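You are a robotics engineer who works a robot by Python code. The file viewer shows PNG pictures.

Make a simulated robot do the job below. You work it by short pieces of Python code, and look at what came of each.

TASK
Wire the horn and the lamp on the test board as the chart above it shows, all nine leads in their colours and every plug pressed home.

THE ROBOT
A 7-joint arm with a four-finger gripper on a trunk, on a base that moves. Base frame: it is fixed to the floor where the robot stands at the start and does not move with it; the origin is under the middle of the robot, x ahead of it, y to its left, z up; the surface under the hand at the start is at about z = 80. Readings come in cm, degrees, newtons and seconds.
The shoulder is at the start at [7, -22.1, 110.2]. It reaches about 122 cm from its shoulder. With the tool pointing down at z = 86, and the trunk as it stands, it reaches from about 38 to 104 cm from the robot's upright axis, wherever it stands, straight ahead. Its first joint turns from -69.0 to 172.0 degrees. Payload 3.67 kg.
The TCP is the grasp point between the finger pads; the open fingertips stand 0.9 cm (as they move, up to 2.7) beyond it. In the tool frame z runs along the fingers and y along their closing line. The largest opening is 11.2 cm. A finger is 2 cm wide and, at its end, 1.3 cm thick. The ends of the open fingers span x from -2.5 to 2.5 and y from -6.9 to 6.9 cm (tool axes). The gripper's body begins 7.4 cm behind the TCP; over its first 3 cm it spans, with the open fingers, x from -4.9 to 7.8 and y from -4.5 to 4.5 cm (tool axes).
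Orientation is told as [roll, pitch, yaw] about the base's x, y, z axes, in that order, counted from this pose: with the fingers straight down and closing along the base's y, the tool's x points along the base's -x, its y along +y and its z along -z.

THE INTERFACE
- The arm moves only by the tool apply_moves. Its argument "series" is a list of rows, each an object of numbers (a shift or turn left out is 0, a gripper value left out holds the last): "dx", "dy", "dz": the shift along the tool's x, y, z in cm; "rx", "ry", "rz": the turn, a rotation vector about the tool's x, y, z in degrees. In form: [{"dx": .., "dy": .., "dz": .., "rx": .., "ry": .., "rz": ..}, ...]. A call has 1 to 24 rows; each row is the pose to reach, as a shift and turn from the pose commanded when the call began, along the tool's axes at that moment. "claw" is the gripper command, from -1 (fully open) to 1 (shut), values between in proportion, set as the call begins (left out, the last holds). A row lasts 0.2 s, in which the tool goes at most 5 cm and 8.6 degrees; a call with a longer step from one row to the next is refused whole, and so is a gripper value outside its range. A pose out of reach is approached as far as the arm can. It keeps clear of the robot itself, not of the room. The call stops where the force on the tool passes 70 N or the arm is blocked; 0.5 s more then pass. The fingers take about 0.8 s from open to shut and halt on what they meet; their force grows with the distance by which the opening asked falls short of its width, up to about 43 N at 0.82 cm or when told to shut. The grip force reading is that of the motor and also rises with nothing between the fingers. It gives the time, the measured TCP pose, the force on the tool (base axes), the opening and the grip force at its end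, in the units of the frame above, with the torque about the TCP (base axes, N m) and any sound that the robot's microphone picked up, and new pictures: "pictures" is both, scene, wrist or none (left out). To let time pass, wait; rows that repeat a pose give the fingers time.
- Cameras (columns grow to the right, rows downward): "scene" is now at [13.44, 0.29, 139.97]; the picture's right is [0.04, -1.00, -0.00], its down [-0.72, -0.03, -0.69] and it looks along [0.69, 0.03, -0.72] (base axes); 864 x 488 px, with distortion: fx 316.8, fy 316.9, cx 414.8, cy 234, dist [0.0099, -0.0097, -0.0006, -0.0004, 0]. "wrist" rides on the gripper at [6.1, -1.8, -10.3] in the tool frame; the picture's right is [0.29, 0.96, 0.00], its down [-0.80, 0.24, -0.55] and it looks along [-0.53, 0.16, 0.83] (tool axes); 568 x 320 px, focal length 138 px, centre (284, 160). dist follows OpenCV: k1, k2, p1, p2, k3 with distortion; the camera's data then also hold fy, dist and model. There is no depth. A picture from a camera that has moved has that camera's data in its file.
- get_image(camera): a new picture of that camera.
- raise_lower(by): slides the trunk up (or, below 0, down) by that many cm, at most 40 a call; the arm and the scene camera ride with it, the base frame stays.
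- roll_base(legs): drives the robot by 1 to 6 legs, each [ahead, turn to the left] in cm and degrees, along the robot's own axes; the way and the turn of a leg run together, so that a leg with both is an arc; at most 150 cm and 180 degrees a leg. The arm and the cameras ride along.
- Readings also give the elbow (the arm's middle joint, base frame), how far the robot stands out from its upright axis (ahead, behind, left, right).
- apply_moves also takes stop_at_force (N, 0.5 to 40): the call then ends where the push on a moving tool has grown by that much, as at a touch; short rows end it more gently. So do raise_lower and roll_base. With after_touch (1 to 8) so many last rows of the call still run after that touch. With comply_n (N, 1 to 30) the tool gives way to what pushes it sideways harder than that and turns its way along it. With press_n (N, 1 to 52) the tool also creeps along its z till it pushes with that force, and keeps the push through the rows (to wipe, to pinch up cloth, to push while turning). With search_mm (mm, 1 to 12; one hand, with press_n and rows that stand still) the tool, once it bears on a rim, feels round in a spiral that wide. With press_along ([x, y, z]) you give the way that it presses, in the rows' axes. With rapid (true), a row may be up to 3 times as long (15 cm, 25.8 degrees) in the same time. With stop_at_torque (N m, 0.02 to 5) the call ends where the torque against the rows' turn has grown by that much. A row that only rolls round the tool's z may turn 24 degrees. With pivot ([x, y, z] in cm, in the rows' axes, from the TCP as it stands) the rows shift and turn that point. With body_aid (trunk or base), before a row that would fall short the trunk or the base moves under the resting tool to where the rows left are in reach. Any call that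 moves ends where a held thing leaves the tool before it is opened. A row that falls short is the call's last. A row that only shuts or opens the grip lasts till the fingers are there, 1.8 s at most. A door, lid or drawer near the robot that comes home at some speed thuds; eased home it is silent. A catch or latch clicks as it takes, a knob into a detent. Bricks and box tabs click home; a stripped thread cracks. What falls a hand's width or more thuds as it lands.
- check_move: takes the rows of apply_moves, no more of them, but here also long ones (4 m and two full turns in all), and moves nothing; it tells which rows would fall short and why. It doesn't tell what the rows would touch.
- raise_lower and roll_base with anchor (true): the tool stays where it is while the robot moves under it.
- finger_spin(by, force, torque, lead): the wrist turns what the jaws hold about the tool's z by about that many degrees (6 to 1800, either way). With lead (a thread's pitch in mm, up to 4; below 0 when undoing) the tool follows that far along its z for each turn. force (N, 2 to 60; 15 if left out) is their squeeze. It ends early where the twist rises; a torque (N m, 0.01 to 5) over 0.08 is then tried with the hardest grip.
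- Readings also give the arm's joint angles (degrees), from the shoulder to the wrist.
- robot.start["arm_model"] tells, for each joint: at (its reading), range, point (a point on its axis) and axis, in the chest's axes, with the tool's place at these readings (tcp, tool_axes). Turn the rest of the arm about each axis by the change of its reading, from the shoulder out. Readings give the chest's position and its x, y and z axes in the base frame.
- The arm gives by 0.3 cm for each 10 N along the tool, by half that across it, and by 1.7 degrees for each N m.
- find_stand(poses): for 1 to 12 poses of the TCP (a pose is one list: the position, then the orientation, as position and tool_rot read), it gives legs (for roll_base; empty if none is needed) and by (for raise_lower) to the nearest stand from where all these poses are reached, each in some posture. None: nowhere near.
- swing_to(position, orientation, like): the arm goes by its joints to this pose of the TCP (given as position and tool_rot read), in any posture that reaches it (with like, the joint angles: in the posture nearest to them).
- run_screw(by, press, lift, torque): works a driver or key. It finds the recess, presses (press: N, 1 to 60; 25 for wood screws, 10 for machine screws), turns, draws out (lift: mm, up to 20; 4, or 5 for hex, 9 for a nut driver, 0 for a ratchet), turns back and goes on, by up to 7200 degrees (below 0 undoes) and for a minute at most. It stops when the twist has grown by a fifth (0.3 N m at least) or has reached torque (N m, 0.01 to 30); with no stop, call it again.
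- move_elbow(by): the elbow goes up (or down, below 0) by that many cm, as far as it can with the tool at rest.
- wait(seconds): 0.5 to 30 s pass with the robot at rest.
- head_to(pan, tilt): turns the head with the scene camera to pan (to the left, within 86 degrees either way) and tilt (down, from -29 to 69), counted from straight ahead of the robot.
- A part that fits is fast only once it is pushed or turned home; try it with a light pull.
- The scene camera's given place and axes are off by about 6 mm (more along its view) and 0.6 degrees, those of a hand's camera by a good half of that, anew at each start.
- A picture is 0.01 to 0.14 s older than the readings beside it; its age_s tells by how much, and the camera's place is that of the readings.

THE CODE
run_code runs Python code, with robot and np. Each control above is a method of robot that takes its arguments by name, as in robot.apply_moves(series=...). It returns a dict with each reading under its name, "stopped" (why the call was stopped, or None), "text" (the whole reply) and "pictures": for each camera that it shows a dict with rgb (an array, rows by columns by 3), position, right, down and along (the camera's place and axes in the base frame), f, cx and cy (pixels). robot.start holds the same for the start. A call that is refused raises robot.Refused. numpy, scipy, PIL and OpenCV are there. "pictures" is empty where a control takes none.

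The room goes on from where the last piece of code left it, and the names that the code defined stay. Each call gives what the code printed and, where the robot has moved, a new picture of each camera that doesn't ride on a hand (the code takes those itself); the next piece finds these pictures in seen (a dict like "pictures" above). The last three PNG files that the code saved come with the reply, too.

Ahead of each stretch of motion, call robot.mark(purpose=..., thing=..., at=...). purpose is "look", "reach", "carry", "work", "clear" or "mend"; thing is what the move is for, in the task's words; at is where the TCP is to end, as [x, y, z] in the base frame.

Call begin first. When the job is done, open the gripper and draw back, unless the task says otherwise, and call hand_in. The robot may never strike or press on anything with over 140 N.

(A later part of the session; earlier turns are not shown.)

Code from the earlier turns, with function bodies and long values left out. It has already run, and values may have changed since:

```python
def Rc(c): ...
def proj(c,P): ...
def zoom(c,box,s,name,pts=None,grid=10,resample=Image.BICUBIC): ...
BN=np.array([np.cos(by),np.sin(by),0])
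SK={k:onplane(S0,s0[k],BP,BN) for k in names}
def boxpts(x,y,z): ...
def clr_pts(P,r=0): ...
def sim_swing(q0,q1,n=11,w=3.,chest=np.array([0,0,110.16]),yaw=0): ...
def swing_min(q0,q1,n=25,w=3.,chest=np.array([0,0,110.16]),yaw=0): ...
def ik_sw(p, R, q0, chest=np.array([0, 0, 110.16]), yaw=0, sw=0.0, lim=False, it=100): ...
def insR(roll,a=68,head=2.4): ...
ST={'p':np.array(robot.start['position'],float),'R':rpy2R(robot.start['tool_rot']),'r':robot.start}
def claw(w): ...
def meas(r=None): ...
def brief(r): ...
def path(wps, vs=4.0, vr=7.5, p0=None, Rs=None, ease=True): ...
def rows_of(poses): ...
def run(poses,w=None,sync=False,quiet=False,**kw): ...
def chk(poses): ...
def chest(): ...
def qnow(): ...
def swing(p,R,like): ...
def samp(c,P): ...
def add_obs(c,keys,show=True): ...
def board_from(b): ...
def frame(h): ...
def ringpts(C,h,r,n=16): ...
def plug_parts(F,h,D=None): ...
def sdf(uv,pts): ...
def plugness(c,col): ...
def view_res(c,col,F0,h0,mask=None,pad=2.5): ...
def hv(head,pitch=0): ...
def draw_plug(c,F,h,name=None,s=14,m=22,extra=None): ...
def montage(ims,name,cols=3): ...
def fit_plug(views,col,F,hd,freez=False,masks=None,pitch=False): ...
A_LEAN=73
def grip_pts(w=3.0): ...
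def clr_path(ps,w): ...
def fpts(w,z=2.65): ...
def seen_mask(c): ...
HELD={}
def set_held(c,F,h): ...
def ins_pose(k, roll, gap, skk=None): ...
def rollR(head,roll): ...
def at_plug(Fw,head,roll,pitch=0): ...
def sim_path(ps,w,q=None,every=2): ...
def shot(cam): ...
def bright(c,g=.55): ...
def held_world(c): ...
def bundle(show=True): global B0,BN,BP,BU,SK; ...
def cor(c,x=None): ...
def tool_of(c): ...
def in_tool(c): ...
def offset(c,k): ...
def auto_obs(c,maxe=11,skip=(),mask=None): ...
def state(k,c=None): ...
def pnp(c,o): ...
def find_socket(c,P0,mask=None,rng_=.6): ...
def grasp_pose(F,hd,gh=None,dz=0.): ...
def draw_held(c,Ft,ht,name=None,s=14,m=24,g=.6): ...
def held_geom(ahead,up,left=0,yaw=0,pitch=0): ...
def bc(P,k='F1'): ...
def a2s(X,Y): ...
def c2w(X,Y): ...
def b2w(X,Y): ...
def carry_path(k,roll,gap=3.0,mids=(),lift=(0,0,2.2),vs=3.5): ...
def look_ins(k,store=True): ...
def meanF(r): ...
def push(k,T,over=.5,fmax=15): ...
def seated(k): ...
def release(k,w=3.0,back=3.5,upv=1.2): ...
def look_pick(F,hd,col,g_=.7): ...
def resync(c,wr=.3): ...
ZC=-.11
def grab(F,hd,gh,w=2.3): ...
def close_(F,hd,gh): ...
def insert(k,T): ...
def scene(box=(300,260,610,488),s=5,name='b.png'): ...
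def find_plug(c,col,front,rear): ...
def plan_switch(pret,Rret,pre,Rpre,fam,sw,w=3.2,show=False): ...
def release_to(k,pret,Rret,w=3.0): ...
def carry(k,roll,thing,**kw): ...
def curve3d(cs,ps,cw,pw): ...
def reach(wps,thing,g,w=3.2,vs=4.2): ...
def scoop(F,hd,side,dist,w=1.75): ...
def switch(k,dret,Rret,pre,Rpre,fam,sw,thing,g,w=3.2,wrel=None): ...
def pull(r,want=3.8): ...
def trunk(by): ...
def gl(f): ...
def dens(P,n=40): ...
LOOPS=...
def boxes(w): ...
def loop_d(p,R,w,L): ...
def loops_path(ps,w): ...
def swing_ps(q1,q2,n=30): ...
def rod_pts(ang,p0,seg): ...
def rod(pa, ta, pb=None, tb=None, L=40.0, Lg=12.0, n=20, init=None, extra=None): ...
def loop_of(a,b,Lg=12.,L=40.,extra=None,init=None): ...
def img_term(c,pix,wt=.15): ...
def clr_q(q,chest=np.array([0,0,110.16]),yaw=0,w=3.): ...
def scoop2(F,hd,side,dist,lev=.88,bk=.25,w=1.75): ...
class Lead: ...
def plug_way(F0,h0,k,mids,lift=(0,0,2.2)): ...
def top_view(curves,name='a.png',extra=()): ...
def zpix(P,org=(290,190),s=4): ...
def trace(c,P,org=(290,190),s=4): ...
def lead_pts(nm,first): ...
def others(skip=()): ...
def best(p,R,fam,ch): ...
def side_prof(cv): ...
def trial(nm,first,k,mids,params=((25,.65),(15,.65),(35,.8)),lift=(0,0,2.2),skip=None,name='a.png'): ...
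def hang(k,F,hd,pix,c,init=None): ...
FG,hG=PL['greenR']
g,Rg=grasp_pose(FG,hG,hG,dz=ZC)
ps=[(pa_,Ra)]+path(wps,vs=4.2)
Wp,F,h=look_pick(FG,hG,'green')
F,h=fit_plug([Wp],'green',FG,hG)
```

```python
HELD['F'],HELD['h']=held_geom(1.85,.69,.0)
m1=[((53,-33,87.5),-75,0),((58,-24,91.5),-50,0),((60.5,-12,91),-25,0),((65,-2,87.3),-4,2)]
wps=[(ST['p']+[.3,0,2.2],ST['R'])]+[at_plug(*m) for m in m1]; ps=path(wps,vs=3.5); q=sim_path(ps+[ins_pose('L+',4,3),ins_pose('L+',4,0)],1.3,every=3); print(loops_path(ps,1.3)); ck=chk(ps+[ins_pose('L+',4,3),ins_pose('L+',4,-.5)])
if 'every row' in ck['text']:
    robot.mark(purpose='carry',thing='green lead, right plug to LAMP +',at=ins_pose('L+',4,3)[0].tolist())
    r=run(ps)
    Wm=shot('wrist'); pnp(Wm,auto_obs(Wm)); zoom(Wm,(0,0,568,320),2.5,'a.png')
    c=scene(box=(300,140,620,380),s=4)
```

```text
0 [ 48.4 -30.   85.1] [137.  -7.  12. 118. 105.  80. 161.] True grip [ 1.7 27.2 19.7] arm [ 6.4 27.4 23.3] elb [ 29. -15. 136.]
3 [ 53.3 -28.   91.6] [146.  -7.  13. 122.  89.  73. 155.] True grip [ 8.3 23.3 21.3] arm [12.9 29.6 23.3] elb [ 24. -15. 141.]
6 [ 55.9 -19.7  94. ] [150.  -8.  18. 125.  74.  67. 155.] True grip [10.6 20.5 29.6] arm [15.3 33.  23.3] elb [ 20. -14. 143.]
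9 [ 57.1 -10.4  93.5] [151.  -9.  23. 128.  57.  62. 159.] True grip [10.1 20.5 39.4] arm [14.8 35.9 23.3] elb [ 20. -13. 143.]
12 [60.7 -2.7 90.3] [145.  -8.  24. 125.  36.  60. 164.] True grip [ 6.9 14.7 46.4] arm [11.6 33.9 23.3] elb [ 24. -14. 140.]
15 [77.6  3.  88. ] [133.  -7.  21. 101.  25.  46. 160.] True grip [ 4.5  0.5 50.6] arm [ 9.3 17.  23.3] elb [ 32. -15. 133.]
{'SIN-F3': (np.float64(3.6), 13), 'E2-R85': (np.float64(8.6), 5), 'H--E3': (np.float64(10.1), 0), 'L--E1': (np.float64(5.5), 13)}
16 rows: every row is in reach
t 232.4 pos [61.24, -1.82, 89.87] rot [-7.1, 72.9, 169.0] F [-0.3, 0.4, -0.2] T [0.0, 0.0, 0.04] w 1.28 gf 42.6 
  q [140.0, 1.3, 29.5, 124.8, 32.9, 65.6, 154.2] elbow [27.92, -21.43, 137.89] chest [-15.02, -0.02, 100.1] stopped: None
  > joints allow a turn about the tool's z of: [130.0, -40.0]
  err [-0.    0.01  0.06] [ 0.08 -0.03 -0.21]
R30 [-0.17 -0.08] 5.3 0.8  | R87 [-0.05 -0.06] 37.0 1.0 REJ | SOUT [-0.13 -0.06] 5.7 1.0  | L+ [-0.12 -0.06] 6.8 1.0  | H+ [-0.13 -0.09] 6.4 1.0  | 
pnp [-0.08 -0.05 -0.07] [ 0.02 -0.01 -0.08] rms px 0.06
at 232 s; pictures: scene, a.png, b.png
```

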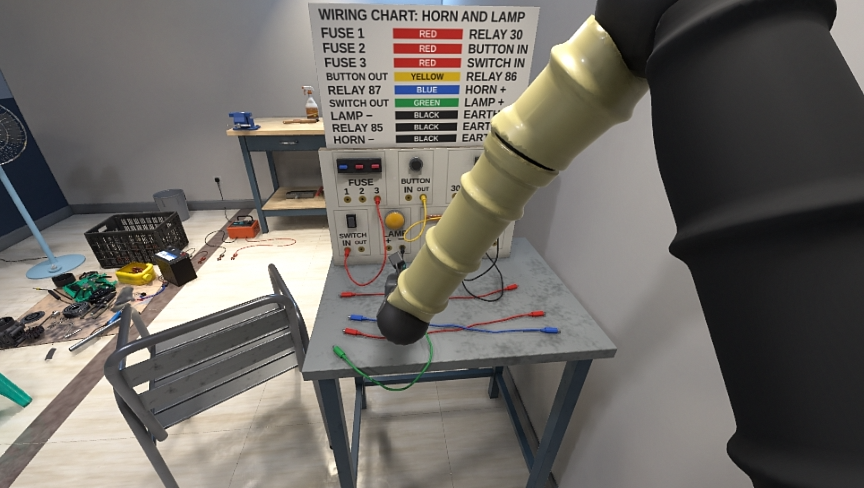

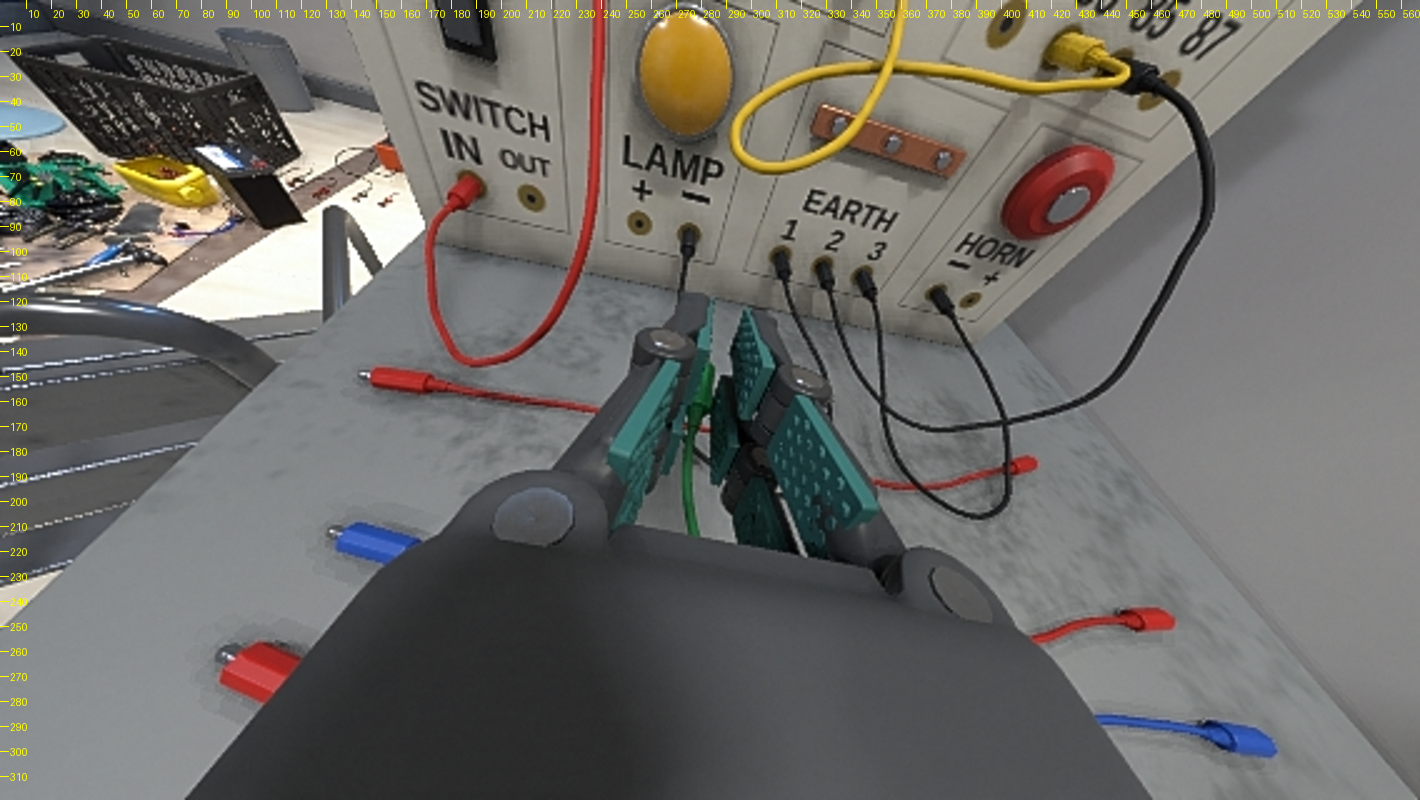

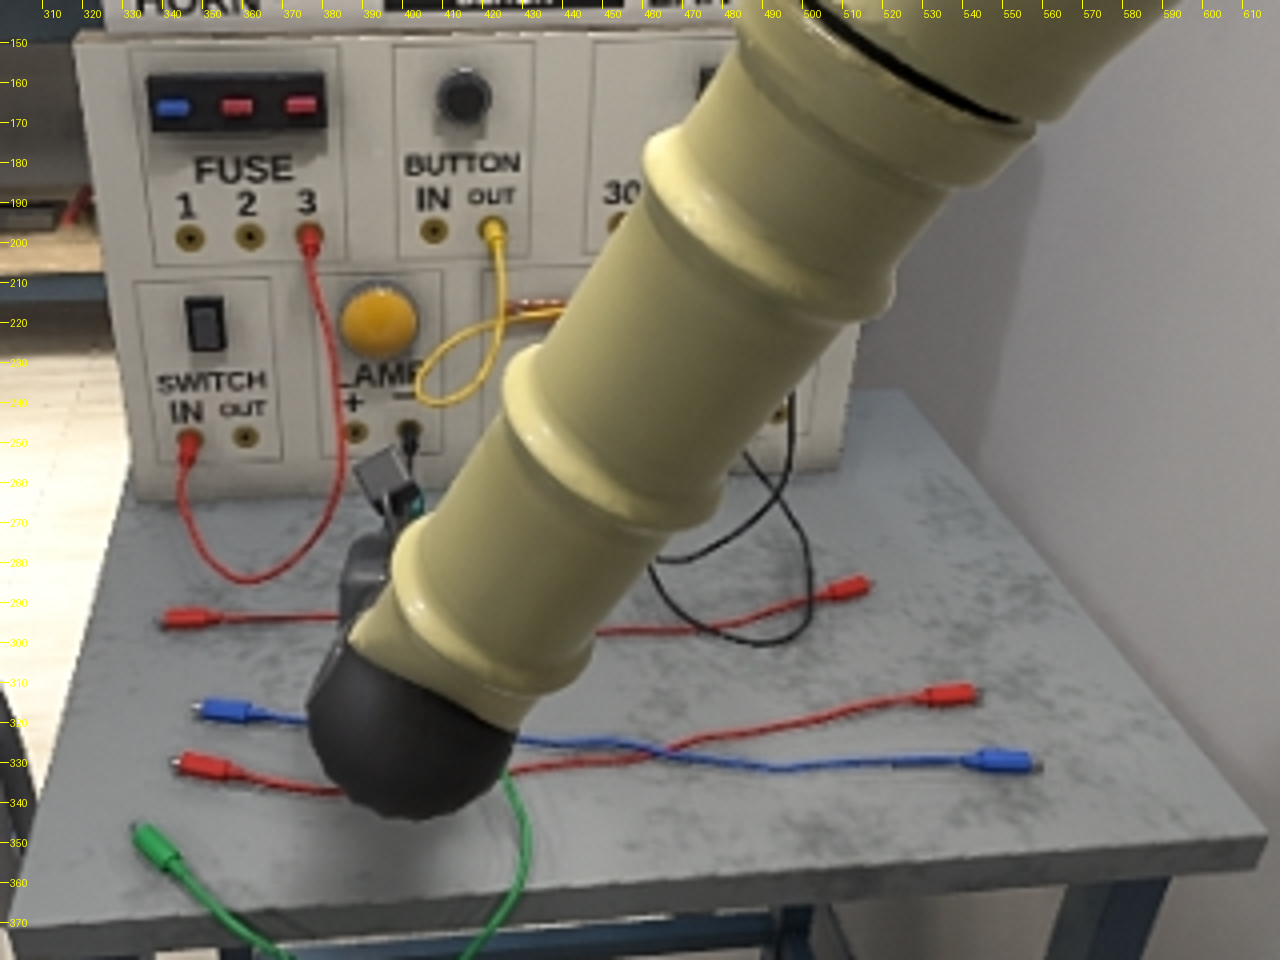

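```python
import io,contextlib
pw=np.array([(900,5),(893,55),(872,105),(840,145),(800,166),(765,169),(742,155),(735,130),(750,100),(790,78),(850,66),(920,67),(1000,82),(1070,88),(1115,80),(1127,70)])/2.5-.5
psn=zpix([(500,260),(503,310),(497,350),(478,385),(450,402),(428,401),(417,385),(428,360),(460,335),(505,320),(560,314)],(300,140),4)
ini=dens([SK['BOUT']-BN*3.55,(73,-6.7,99),(69,-5,96),(68,-2,95),(70,-.5,96),(72,-3,98),(72,-9,99),(74,-16,100),SK['R86']-BN*3.55],21)
f1,f2=img_term(Wm,pw,.3),img_term(c,psn,.4)
LOOPS['yel']=dens(rod(SK['BOUT']-BN*3.55,-BN,SK['R86']-BN*3.55,BN,L=40.2,Lg=10,init=ini,extra=lambda P:np.r_[f1(P),f2(P)]))
print(LOOPS['yel'][::3].round(1).tolist())
pw2=np.array([(598,5),(597,100),(592,200),(575,275),(535,335),(485,363),(450,350),(432,300),(433,235)])/2.5-.5
ps2=zpix([(318,290),(335,370),(341,440),(330,510),(295,558),(248,581),(205,555),(181,505)],(300,140),4)
f3,f4=img_term(Wm,pw2,.3),img_term(c,ps2,.4)
LOOPS['SIN-F3']=dens(loop_of('SIN','F3',9.5,40.2,extra=lambda P:np.r_[f3(P),f4(P)])); print(LOOPS['SIN-F3'][::3].round(1).tolist())
pw3=np.array([(1185,100),(1208,170),(1195,240),(1160,310),(1110,385),(1030,415),(940,430),(885,410),(850,355)])/2.5-.5
f5=img_term(Wm,pw3,.3); f6=img_term(c,zpix([(790,400),(786,465),(745,525),(680,558)],(300,140),4),.4)
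LOOPS['E2-R85']=dens(loop_of('E2','R85',9.5,40.2,extra=lambda P:np.r_[f5(P),f6(P)])); print(LOOPS['E2-R85'][::3].round(1).tolist())
zoom(Wm,(0,0,568,320),2.5,'a.png',grid=0,pts=proj(cor(Wm),np.vstack([LOOPS[k] for k in ('yel','SIN-F3','E2-R85')])))
for ro in (-5,0,5,10):
    print(ro,loops_path([ins_pose('L+',ro,gp) for gp in (9,6,3,0)],1.3))
```

```text
[[78.2, -6.8, 101.2], [75.2, -6.9, 100.4], [72.6, -6.8, 98.8], [70.4, -6.0, 96.7], [69.0, -3.8, 95.2], [69.6, -1.2, 95.3], [72.0, -2.2, 96.8], [73.0, -4.9, 97.9], [72.9, -7.9, 98.7], [72.5, -10.9, 99.1], [72.6, -14.0, 99.5], [73.7, -16.8, 100.3], [75.8, -19.0, 100.9], [78.8, -19.8, 101.2]]
[[77.3, 15.2, 85.5], [74.3, 15.1, 84.9], [71.5, 14.3, 84.0], [68.9, 12.8, 83.4], [66.5, 10.8, 83.5], [65.0, 8.5, 84.8], [64.6, 6.2, 86.9], [65.2, 4.4, 89.3], [66.5, 3.6, 92.0], [68.0, 3.6, 94.6], [69.9, 3.9, 97.1], [72.1, 4.5, 99.2], [74.7, 5.2, 100.7], [77.7, 5.7, 101.2]]
[[78.5, -12.8, 85.5], [75.5, -13.2, 84.9], [72.7, -14.0, 83.9], [69.9, -15.1, 83.1], [67.5, -17.1, 83.3], [66.2, -19.5, 84.8], [66.0, -21.6, 87.0], [65.9, -23.4, 89.5], [67.0, -24.3, 92.2], [69.0, -24.6, 94.5], [71.0, -24.7, 97.0], [73.3, -24.5, 99.0], [76.0, -24.1, 100.5], [78.9, -23.8, 101.2]]
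-5 {'SIN-F3': (np.float64(0.0), 0), 'E2-R85': (np.float64(12.5), 3), 'H--E3': (np.float64(14.3), 3), 'L--E1': (np.float64(0.7), 3), 'yel': (np.float64(0.4), 3)}
0 {'SIN-F3': (np.float64(0.0), 0), 'E2-R85': (np.float64(12.4), 3), 'H--E3': (np.float64(14.2), 3), 'L--E1': (np.float64(0.4), 3), 'yel': (np.float64(0.0), 3)}
5 {'SIN-F3': (np.float64(0.0), 0), 'E2-R85': (np.float64(12.4), 3), 'H--E3': (np.float64(14.1), 3), 'L--E1': (np.float64(0.2), 3), 'yel': (np.float64(0.0), 3)}
10 {'SIN-F3': (np.float64(0.0), 0), 'E2-R85': (np.float64(12.2), 3), 'H--E3': (np.float64(14.1), 3), 'L--E1': (np.float64(0.1), 3), 'yel': (np.float64(0.0), 3)}
at 232 s; pictures: a.png
```

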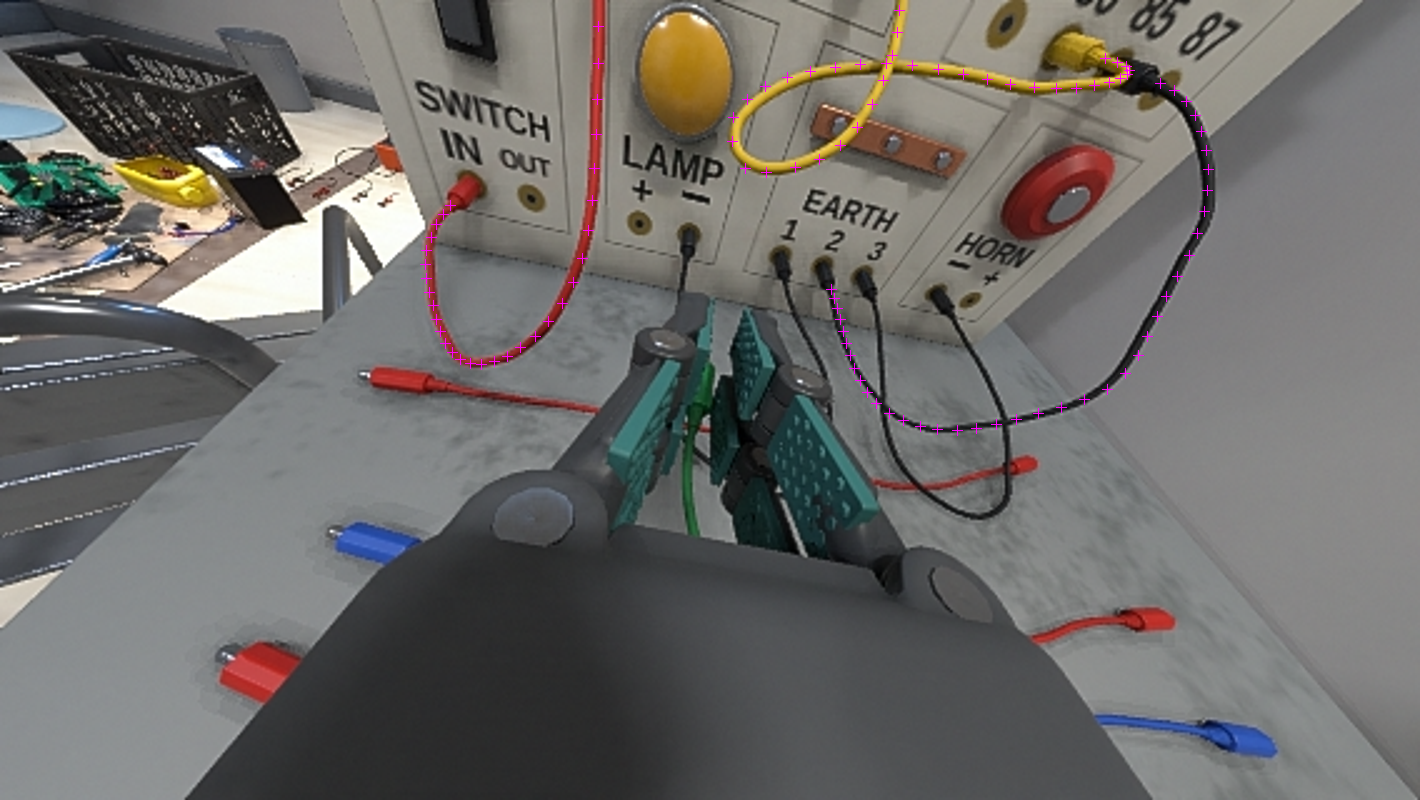

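```python
mids=[((70.5,-.3,86.6),11,0),((75.5,2,85.9),13,0)]
pin_,Rin=ins_pose('L+',1,3)
wps=[at_plug(*m) for m in mids]+[(pin_-BN*.6+[0,-.2,0],insR(1,A_LEAN,6)),(pin_,Rin)]
ps=path(wps,vs=2.6,vr=5); q=sim_path(ps,1.3,every=1); ck=chk(ps+[ins_pose('L+',1,-.5)])
for p_,R_ in ps:
    Q=(LOOPS['SIN-F3']-p_)@R_; i=np.argmin(np.abs(Q[:,0]-0)); j=np.argmin(np.abs(Q[:,0]-7)); print(Q[i].round(1),Q[j].round(1),[round(loop_d(p_,R_,1.3,LOOPS[k]),1) for k in ('yel','L--E1')])
```

```text
0 [62.1 -1.8 89.7] [140.   2.  29. 124.  29.  64. 154.] True grip [ 6.3 13.5 46.7] arm [11.  32.7 23.2] elb [ 28. -22. 138.]
1 [63.7 -1.6 89.5] [139.   4.  27. 123.  23.  61. 153.] True grip [ 6.1 12.1 46.1] arm [10.8 31.1 21.7] elb [ 29. -24. 137.]
2 [65.6 -1.3 89.3] [138.   5.  26. 121.  17.  57. 153.] True grip [ 5.9 10.5 45.4] arm [10.5 29.3 20.2] elb [ 29. -25. 136.]
3 [67.6 -0.8 89. ] [136.   6.  26. 118.  12.  54. 152.] True grip [ 5.6  8.6 45.1] arm [10.3 27.1 19.2] elb [ 30. -26. 135.]
4 [69.9  0.1 88.7] [135.   6.  26. 115.  12.  52. 152.] True grip [ 5.3  6.5 45.8] arm [10.  24.7 19.7] elb [ 31. -26. 134.]
5 [72.   1.3 88.4] [133.   5.  26. 111.  12.  50. 152.] True grip [ 5.   4.8 46.9] arm [ 9.7 22.5 20.6] elb [ 32. -25. 133.]
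6 [73.5  2.5 88.1] [132.   1.  27. 108.  19.  51. 151.] True grip [ 4.7  3.9 49.2] arm [ 9.4 20.9 23.4] elb [ 33. -22. 133.]
7 [74.4  3.  88. ] [132.  -1.  27. 106.  25.  52. 151.] True grip [ 4.7  3.5 50.5] arm [ 9.3 20.2 23.4] elb [ 33. -20. 133.]
8 [74.6  3.  88. ] [132.  -2.  27. 106.  27.  52. 150.] True grip [ 4.7  3.4 50.9] arm [ 9.3 20.  23.4] elb [ 33. -19. 133.]
10 rows: every row is in reach
[ -0.1 -17.3  15.5] [ 7.2 -5.8  4.5] [np.float64(4.9), np.float64(5.1)]
[  0.2 -15.9  15.1] [ 7.1 -5.1  3.2] [np.float64(4.0), np.float64(4.4)]
[ -0.  -14.8  13.5] [ 7.  -4.5  1.8] [np.float64(3.7), np.float64(3.5)]
[ -0.  -14.   12.1] [ 6.7 -4.2 -0.1] [np.float64(3.0), np.float64(2.4)]
[  0.  -13.2  10.9] [ 7.3 -3.7 -2.1] [np.float64(2.6), np.float64(1.3)]
[ 0.  -4.1 -6. ] [ 7.  -3.1 -4.4] [np.float64(1.7), np.float64(0.4)]
[-0.3 -2.6 -8. ] [ 6.6 -2.  -6.3] [np.float64(0.5), np.float64(0.9)]
[ 0.5 -1.4 -8.8] [ 7.3 -1.4 -6.8] [np.float64(0.3), np.float64(1.1)]
[ 0.4 -1.1 -9.1] [ 7.3 -1.2 -7.1] [np.float64(0.2), np.float64(1.1)]
at 232 s; pictures: scene
```

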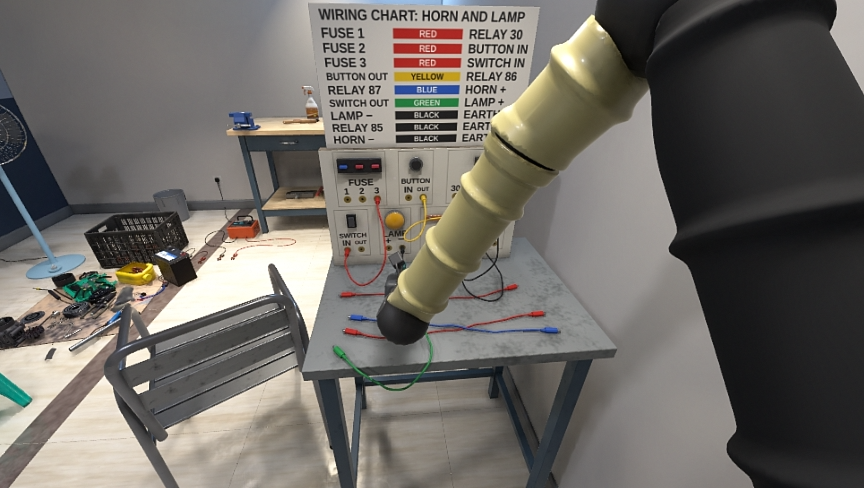

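```python
robot.mark(purpose='carry',thing='green lead, right plug to LAMP +',at=pin_.tolist())
r=run(ps); Wc,T=look_ins('L+')
c=scene(box=(300,170,620,410),s=4)
```

```text
t 234.7 pos [74.5, 3.22, 87.94] rot [-3.6, 72.9, 179.0] F [-0.1, -0.2, -0.2] T [0.01, -0.04, 0.01] w 1.28 gf 42.8 
  q [130.9, 0.9, 29.3, 105.8, 27.0, 53.7, 146.5] elbow [33.6, -21.33, 131.66] chest [-15.13, 0.04, 100.1] stopped: None
  > joints allow a turn about the tool's z of: [130.0, -50.0]
  err [-0.1   0.17 -0.11] [0.05 0.07 0.02]
SOUT [-0.1  0. ] 10.0 1.0  | 
pnp [-0.05 -0.01 -0.02] [ 0.02 -0.09 -0.02] rms px 0.01
L+ tip: gap 2.40  left 0.07  up -0.01  axis: left 0.1 up -0.2 deg
at 235 s; pictures: scene, a.png, b.png
```

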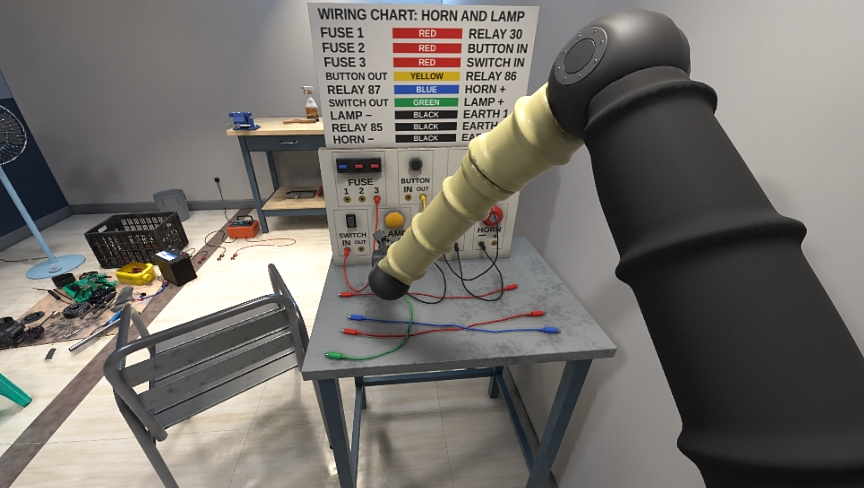

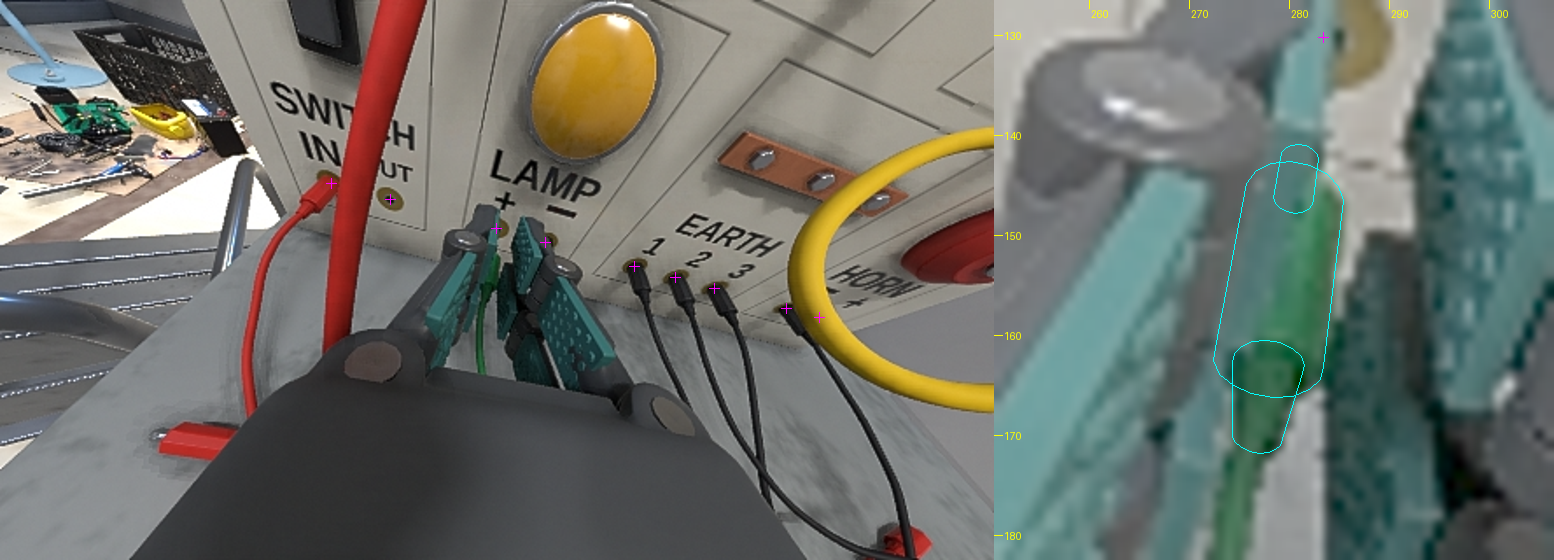

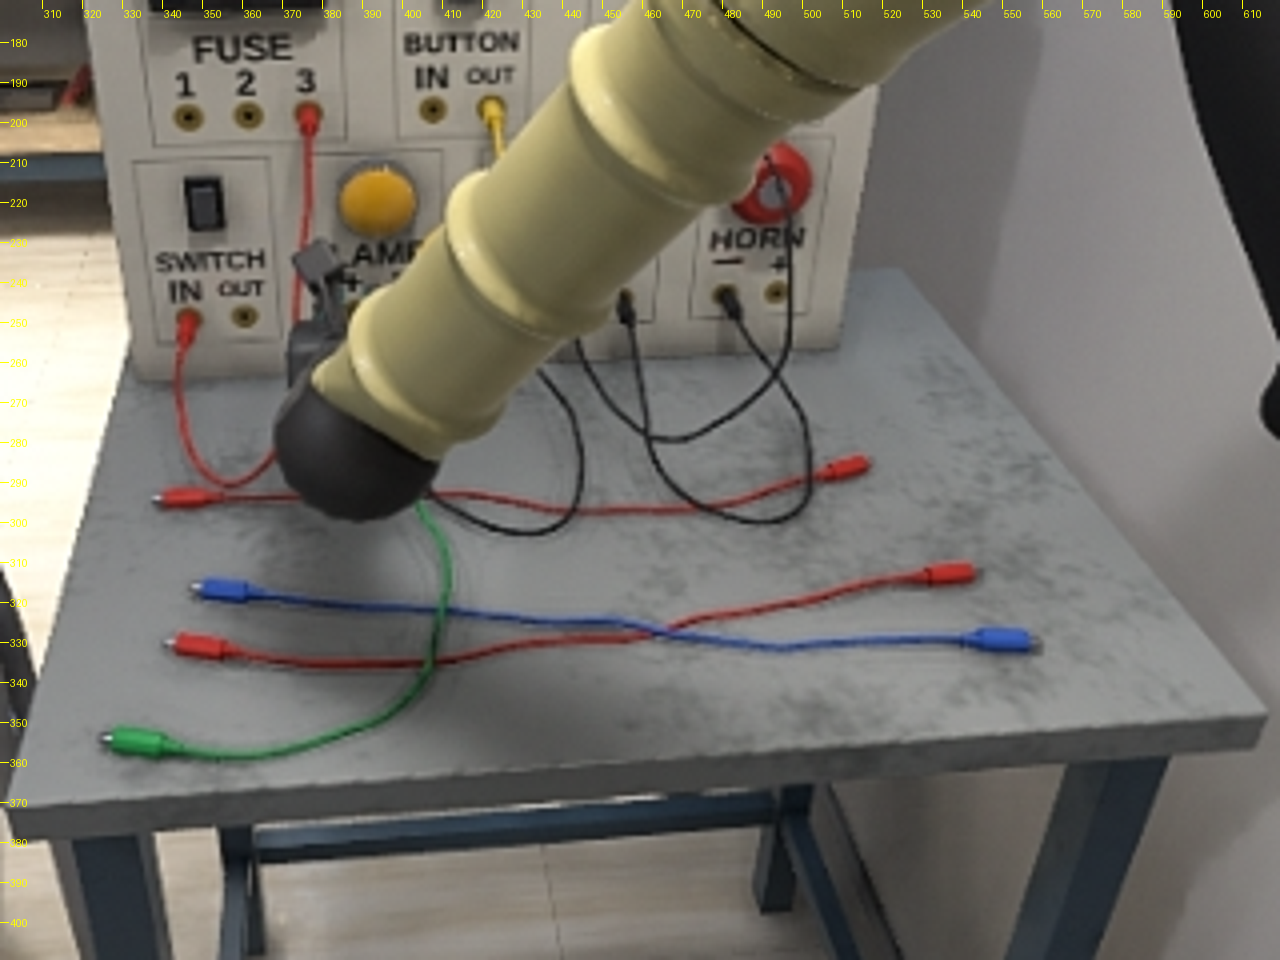

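```python
ok=insert('L+',T)
c=scene(box=(300,170,620,410),s=4)
```

```text
t 237.6 pos [77.52, 3.07, 88.26] rot [-3.8, 72.4, 179.0] F [-12.1, -0.7, 3.3] T [0.0, 0.21, 0.03] w 1.28 gf 43.4 
  q [129.1, 1.1, 29.2, 101.2, 27.5, 50.5, 144.5] elbow [34.34, -21.09, 130.46] chest [-15.11, 0.01, 100.01] stopped: None
  > joints allow a turn about the tool's z of: [130.0, -50.0]
  > heard: snap
  err [-0.68 -0.06  0.2 ] [0.12 0.57 0.21]
pull N 3.5 [] None
SOUT [-0.01 -0.03] 7.8 0.9  | 
pnp [-0.01 -0.02 -0.01] [ 0.02 -0.02  0.01] rms px 0.0
L+ tip: gap -0.59  left 0.02  up 0.15  axis: left 0.2 up 0.2 deg
socket from finger corner: ahead,left,up [ 1.96 -0.02  0.55]
SEATED
at 239 s; pictures: scene, a.png, b.png
```

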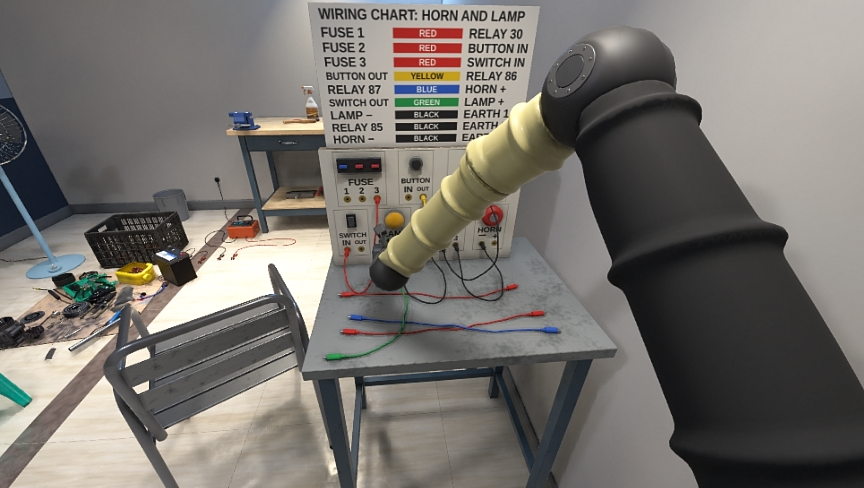

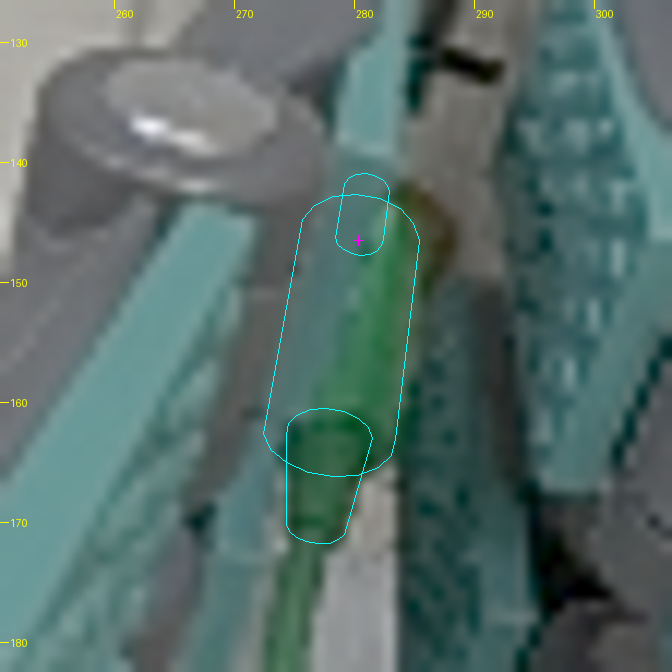

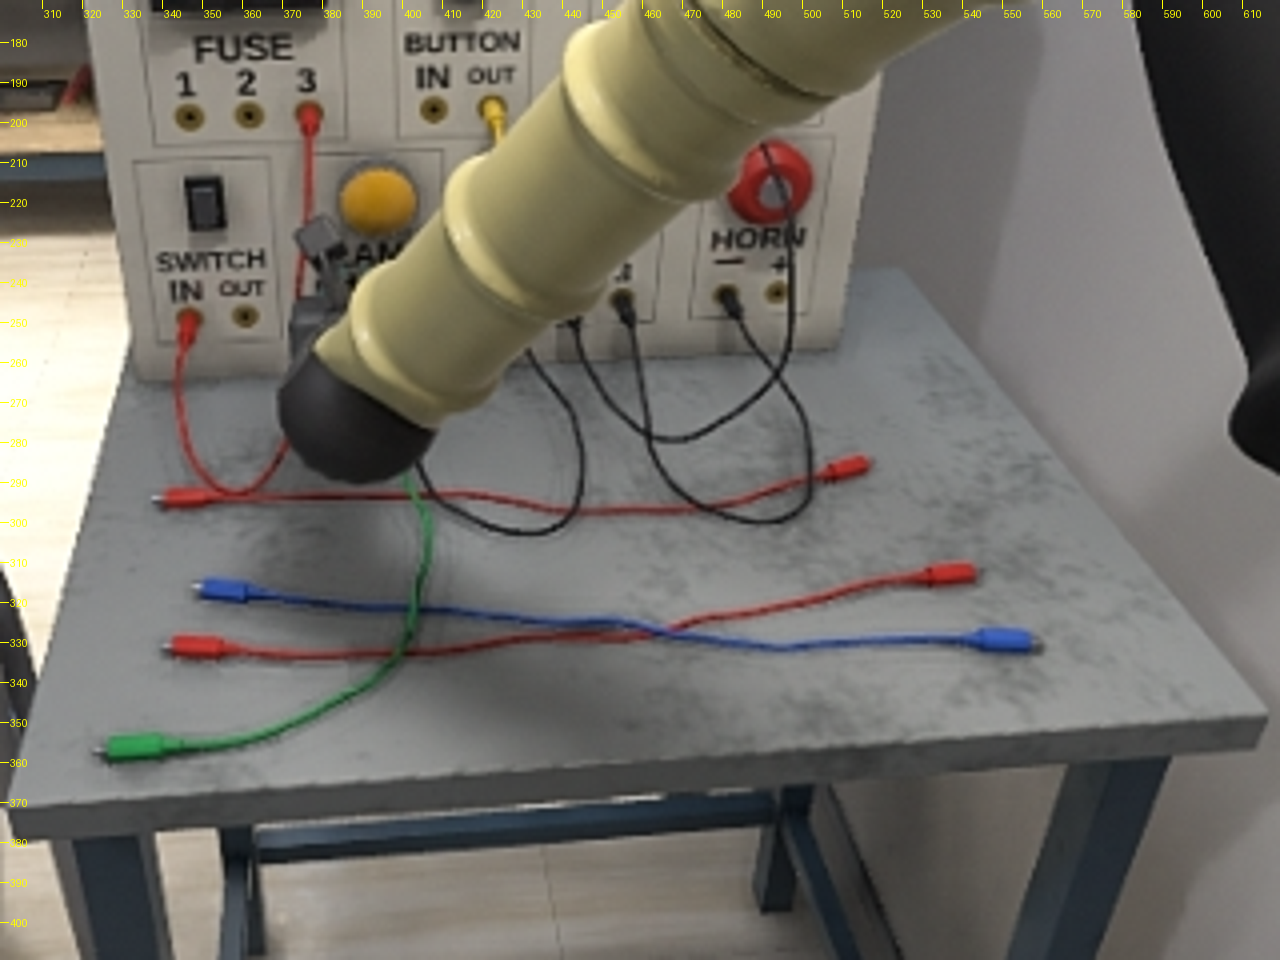

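```python
FR,hR=find_plug(c,'red',zpix((868,462),(300,170)),zpix((828,471),(300,170)))
pw4=np.array([(950,320),(990,385),(1007,440),(1006,490),(985,515),(940,508),(895,465),(880,400),(878,330)])/2.5-.5
f7=img_term(Wm,pw4,.3); f8=img_term(c,zpix([(775,375),(805,425),(810,480),(795,512),(750,522),(690,505),(655,455),(640,370)],(300,170),4),.4)
LOOPS['H--E3']=dens(loop_of('H-','E3',9.5,40.2,extra=lambda P:np.r_[f7(P),f8(P)])); print(LOOPS['H--E3'][::3].round(1).tolist())
for gh in (hR,hR+6):
    g,Rg=grasp_pose(FR,hR,gh,dz=ZC)
    for k in ('E2-R85','H--E3'):
        Q=(LOOPS[k]-g)@Rg; Q=Q[(np.abs(Q[:,1])<6)]; print(round(gh),k,Q[::2].round(1).tolist())
print(best(g,Rg,'B',chest()))
```

```text
red [ 67.78 -30.95  80.79] -70.6
[[79.0, -24.7, 85.5], [76.0, -25.2, 85.0], [73.1, -26.1, 84.3], [70.2, -27.0, 83.4], [67.4, -27.0, 82.2], [64.6, -26.2, 81.2], [62.7, -24.0, 80.5], [62.7, -20.9, 80.4], [64.4, -18.4, 80.4], [67.1, -17.0, 81.2], [69.9, -16.7, 82.3], [72.8, -16.7, 83.6], [75.6, -16.7, 84.8], [78.6, -16.8, 85.5]]
-71 E2-R85 [[-3.1, -5.3, -9.5], [-2.2, -3.6, -8.7], [-0.8, -2.4, -7.8], [0.9, -1.7, -6.9], [2.8, -1.2, -6.2], [4.8, -0.8, -5.7], [6.8, -1.0, -5.4], [8.5, -2.1, -5.2], [10.2, -3.3, -5.1], [11.9, -4.4, -5.1], [13.5, -5.8, -5.1]]
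-71 H--E3 [[1.0, -5.6, 0.6], [0.3, -3.7, 0.7], [-0.6, -1.8, 0.4], [-1.5, -0.1, -0.2], [-2.6, 1.5, -1.1], [-3.6, 2.5, -2.6], [-4.4, 2.3, -4.5], [-5.0, 1.4, -6.2], [-5.3, -0.1, -7.6], [-5.3, -2.0, -8.3], [-4.8, -4.0, -8.6], [-4.0, -5.9, -8.5]]
-65 E2-R85 [[-2.6, -5.5, -8.6], [-1.4, -3.9, -7.9], [0.1, -2.9, -7.0], [1.9, -2.2, -6.3], [3.8, -1.6, -5.8], [5.8, -1.3, -5.4], [7.7, -1.9, -5.1], [9.5, -3.1, -4.8], [11.2, -4.2, -4.7], [12.9, -5.3, -4.6]]
-65 H--E3 [[1.1, -5.7, 1.2], [0.4, -3.7, 1.1], [-0.5, -2.0, 0.6], [-1.5, -0.3, -0.1], [-2.6, 1.1, -1.2], [-3.7, 1.9, -2.8], [-4.4, 1.6, -4.6], [-5.0, 0.5, -6.3], [-5.3, -1.2, -7.5], [-5.3, -3.1, -8.1], [-4.7, -5.1, -8.1]]
(np.float64(21.751826414433623), np.int64(7))
at 239 s; pictures: c.png
```

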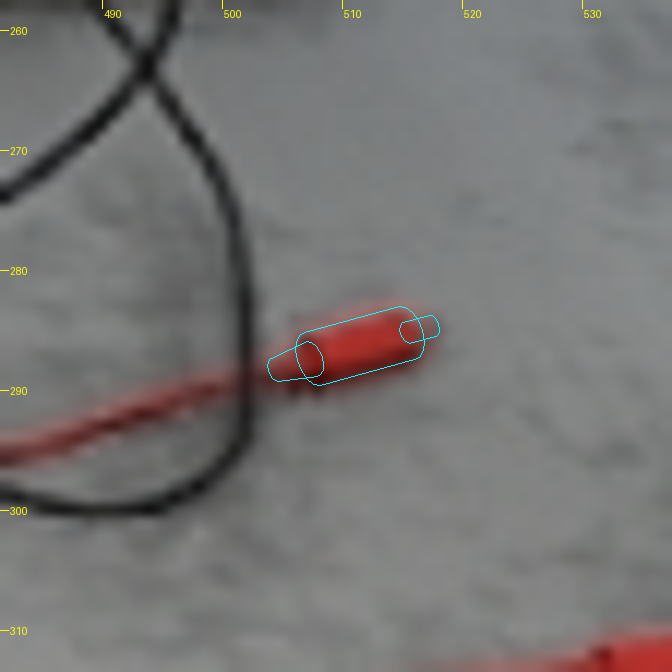

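```python
hR=-70.3; g,Rg=grasp_pose(FR,hR,hR,dz=ZC); gD=g+hv(hR)*.45+[0,0,.2]
pa_=ST['p'].copy(); Ra=ST['R']
wps=[(pa_-BN*2.4+Ra[:,0]*.8,Ra),(np.array([69.,1.2,89.8]),insR(1,A_LEAN,7)),(np.array([60.,-4,91]),insR(0,A_LEAN,-10)),(np.array([58.5,-17,90.5]),insR(0,A_LEAN,-48)),(gD+[-4.5,-1,4.3],insR(0,A_LEAN,-69)),(gD+[0,0,2.5],Rg)]
ps=[(pa_,Ra)]+path(wps,vs=3.9); q=sim_path(ps+[(gD,Rg)],2.4,every=3)
for k in LOOPS: print(k,[round(loop_d(p_,R_,2.4,LOOPS[k]),1) for p_,R_ in ps])
ck=chk(ps+[(gD,Rg)])
```

```text
0 [77.5  3.1 88.2] [129.   1.  29. 102.  27.  51. 145.] True grip [ 4.8  0.6 51. ] arm [ 9.5 17.1 23.3] elb [ 34. -21. 131.]
3 [68.5  1.  89.9] [135.   5.  30. 116.  22.  56. 148.] True grip [ 6.5  7.4 48. ] arm [11.1 26.1 20.5] elb [ 31. -25. 135.]
6 [59.9 -4.4 91. ] [141.   2.  31. 126.  41.  70. 150.] True grip [ 7.6 15.4 45.3] arm [12.3 34.4 23.3] elb [ 27. -22. 139.]
9 [ 58.7 -11.3  90.8] [141.   1.  30. 123.  60.  78. 151.] True grip [ 7.4 19.1 37.9] arm [12.1 32.6 23.3] elb [ 27. -21. 138.]
12 [ 58.8 -20.2  90.2] [139.   3.  26. 119.  73.  84. 151.] True grip [ 6.8 17.5 28.7] arm [11.4 27.7 22.2] elb [ 29. -23. 137.]
15 [ 62.8 -28.9  87.5] [133.   6.  20. 108.  80.  86. 149.] True grip [ 4.1 14.  20.2] arm [ 8.8 20.2 19.3] elb [ 32. -26. 133.]
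18 [ 66.7 -27.9  83.5] [127.   4.  20. 100.  81.  86. 149.] True grip [ 0.1 12.1 21.2] arm [ 4.8 16.3 20.9] elb [ 36. -25. 128.]
SIN-F3 [np.float64(0.0), np.float64(0.0), np.float64(0.0), np.float64(0.0), np.float64(1.2), np.float64(3.4), np.float64(6.5), np.float64(8.5), np.float64(10.3), np.float64(12.3), np.float64(13.8), np.float64(14.7), np.float64(15.4), np.float64(15.7), np.float64(14.4), np.float64(10.2), np.float64(7.0), np.float64(5.5)]
E2-R85 [np.float64(11.9), np.float64(12.2), np.float64(12.4), np.float64(12.5), np.float64(12.7), np.float64(12.8), np.float64(12.2), np.float64(11.2), np.float64(10.2), np.float64(9.3), np.float64(8.0), np.float64(6.1), np.float64(4.1), np.float64(2.8), np.float64(2.2), np.float64(0.6), np.float64(0.0), np.float64(0.0)]
H--E3 [np.float64(15.4), np.float64(15.7), np.float64(15.2), np.float64(14.6), np.float64(14.6), np.float64(14.1), np.float64(13.1), np.float64(11.8), np.float64(10.8), np.float64(9.8), np.float64(9.0), np.float64(7.7), np.float64(6.7), np.float64(5.9), np.float64(4.5), np.float64(3.3), np.float64(1.2), np.float64(0.3)]
L--E1 [np.float64(0.4), np.float64(1.2), np.float64(1.4), np.float64(2.8), np.float64(4.6), np.float64(6.1), np.float64(7.0), np.float64(7.4), np.float64(7.2), np.float64(7.0), np.float64(7.5), np.float64(8.5), np.float64(9.2), np.float64(9.2), np.float64(9.3), np.float64(7.2), np.float64(4.8), np.float64(3.9)]
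yel [np.float64(0.0), np.float64(0.0), np.float64(1.3), np.float64(1.9), np.float64(2.8), np.float64(4.4), np.float64(5.6), np.float64(6.2), np.float64(7.5), np.float64(9.1), np.float64(10.2), np.float64(12.0), np.float64(12.9), np.float64(13.1), np.float64(12.4), np.float64(10.4), np.float64(7.4), np.float64(6.1)]
19 rows: every row is in reach
at 239 s; pictures: scene
```

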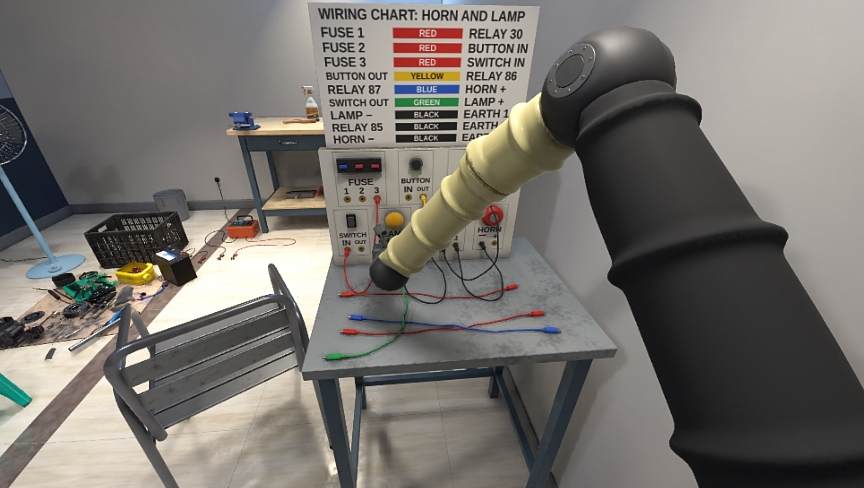

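```python
robot.mark(purpose='clear',thing='plug in LAMP +',at=ps[4][0].tolist())
r=run(ps[:1],w=2.4,quiet=True)
robot.mark(purpose='reach',thing='red lead under the loops, right plug',at=gD.tolist())
r=run(ps[1:])
Wp,F,h=look_pick(FR,hR,'red')
c=scene(box=(300,170,620,410),s=4)
```

```text
t 243.0 pos [66.6, -27.97, 85.96] rot [-0.6, 72.9, 109.4] F [-0.3, -1.3, -0.5] T [0.01, -0.04, 0.01] w 2.35 gf 0.0 
  q [128.6, 5.0, 20.7, 101.0, 80.7, 86.6, 147.0] elbow [34.8, -25.54, 129.74] chest [-15.2, -0.06, 100.3] stopped: None
  > joints allow a turn about the tool's z of: [30.0, -320.0]
  err [-0.08 -0.08 -0.03] [ 0.15 -0.13  0.27]
H+ [-0.1  -0.09] 6.3 0.9  | 
pnp [-0.04 -0.01 -0.05] [ 0.05 -0.1  -0.01] rms px 0.01
plug [ 67.9  -30.9   80.79] -68.2 moved [0.12 0.05 0.  ]
tool-cmd [-0.05 -0.09 -0.11] read-cmd [-0.08 -0.08 -0.03]
at 243 s; pictures: scene, a.png, b.png
```

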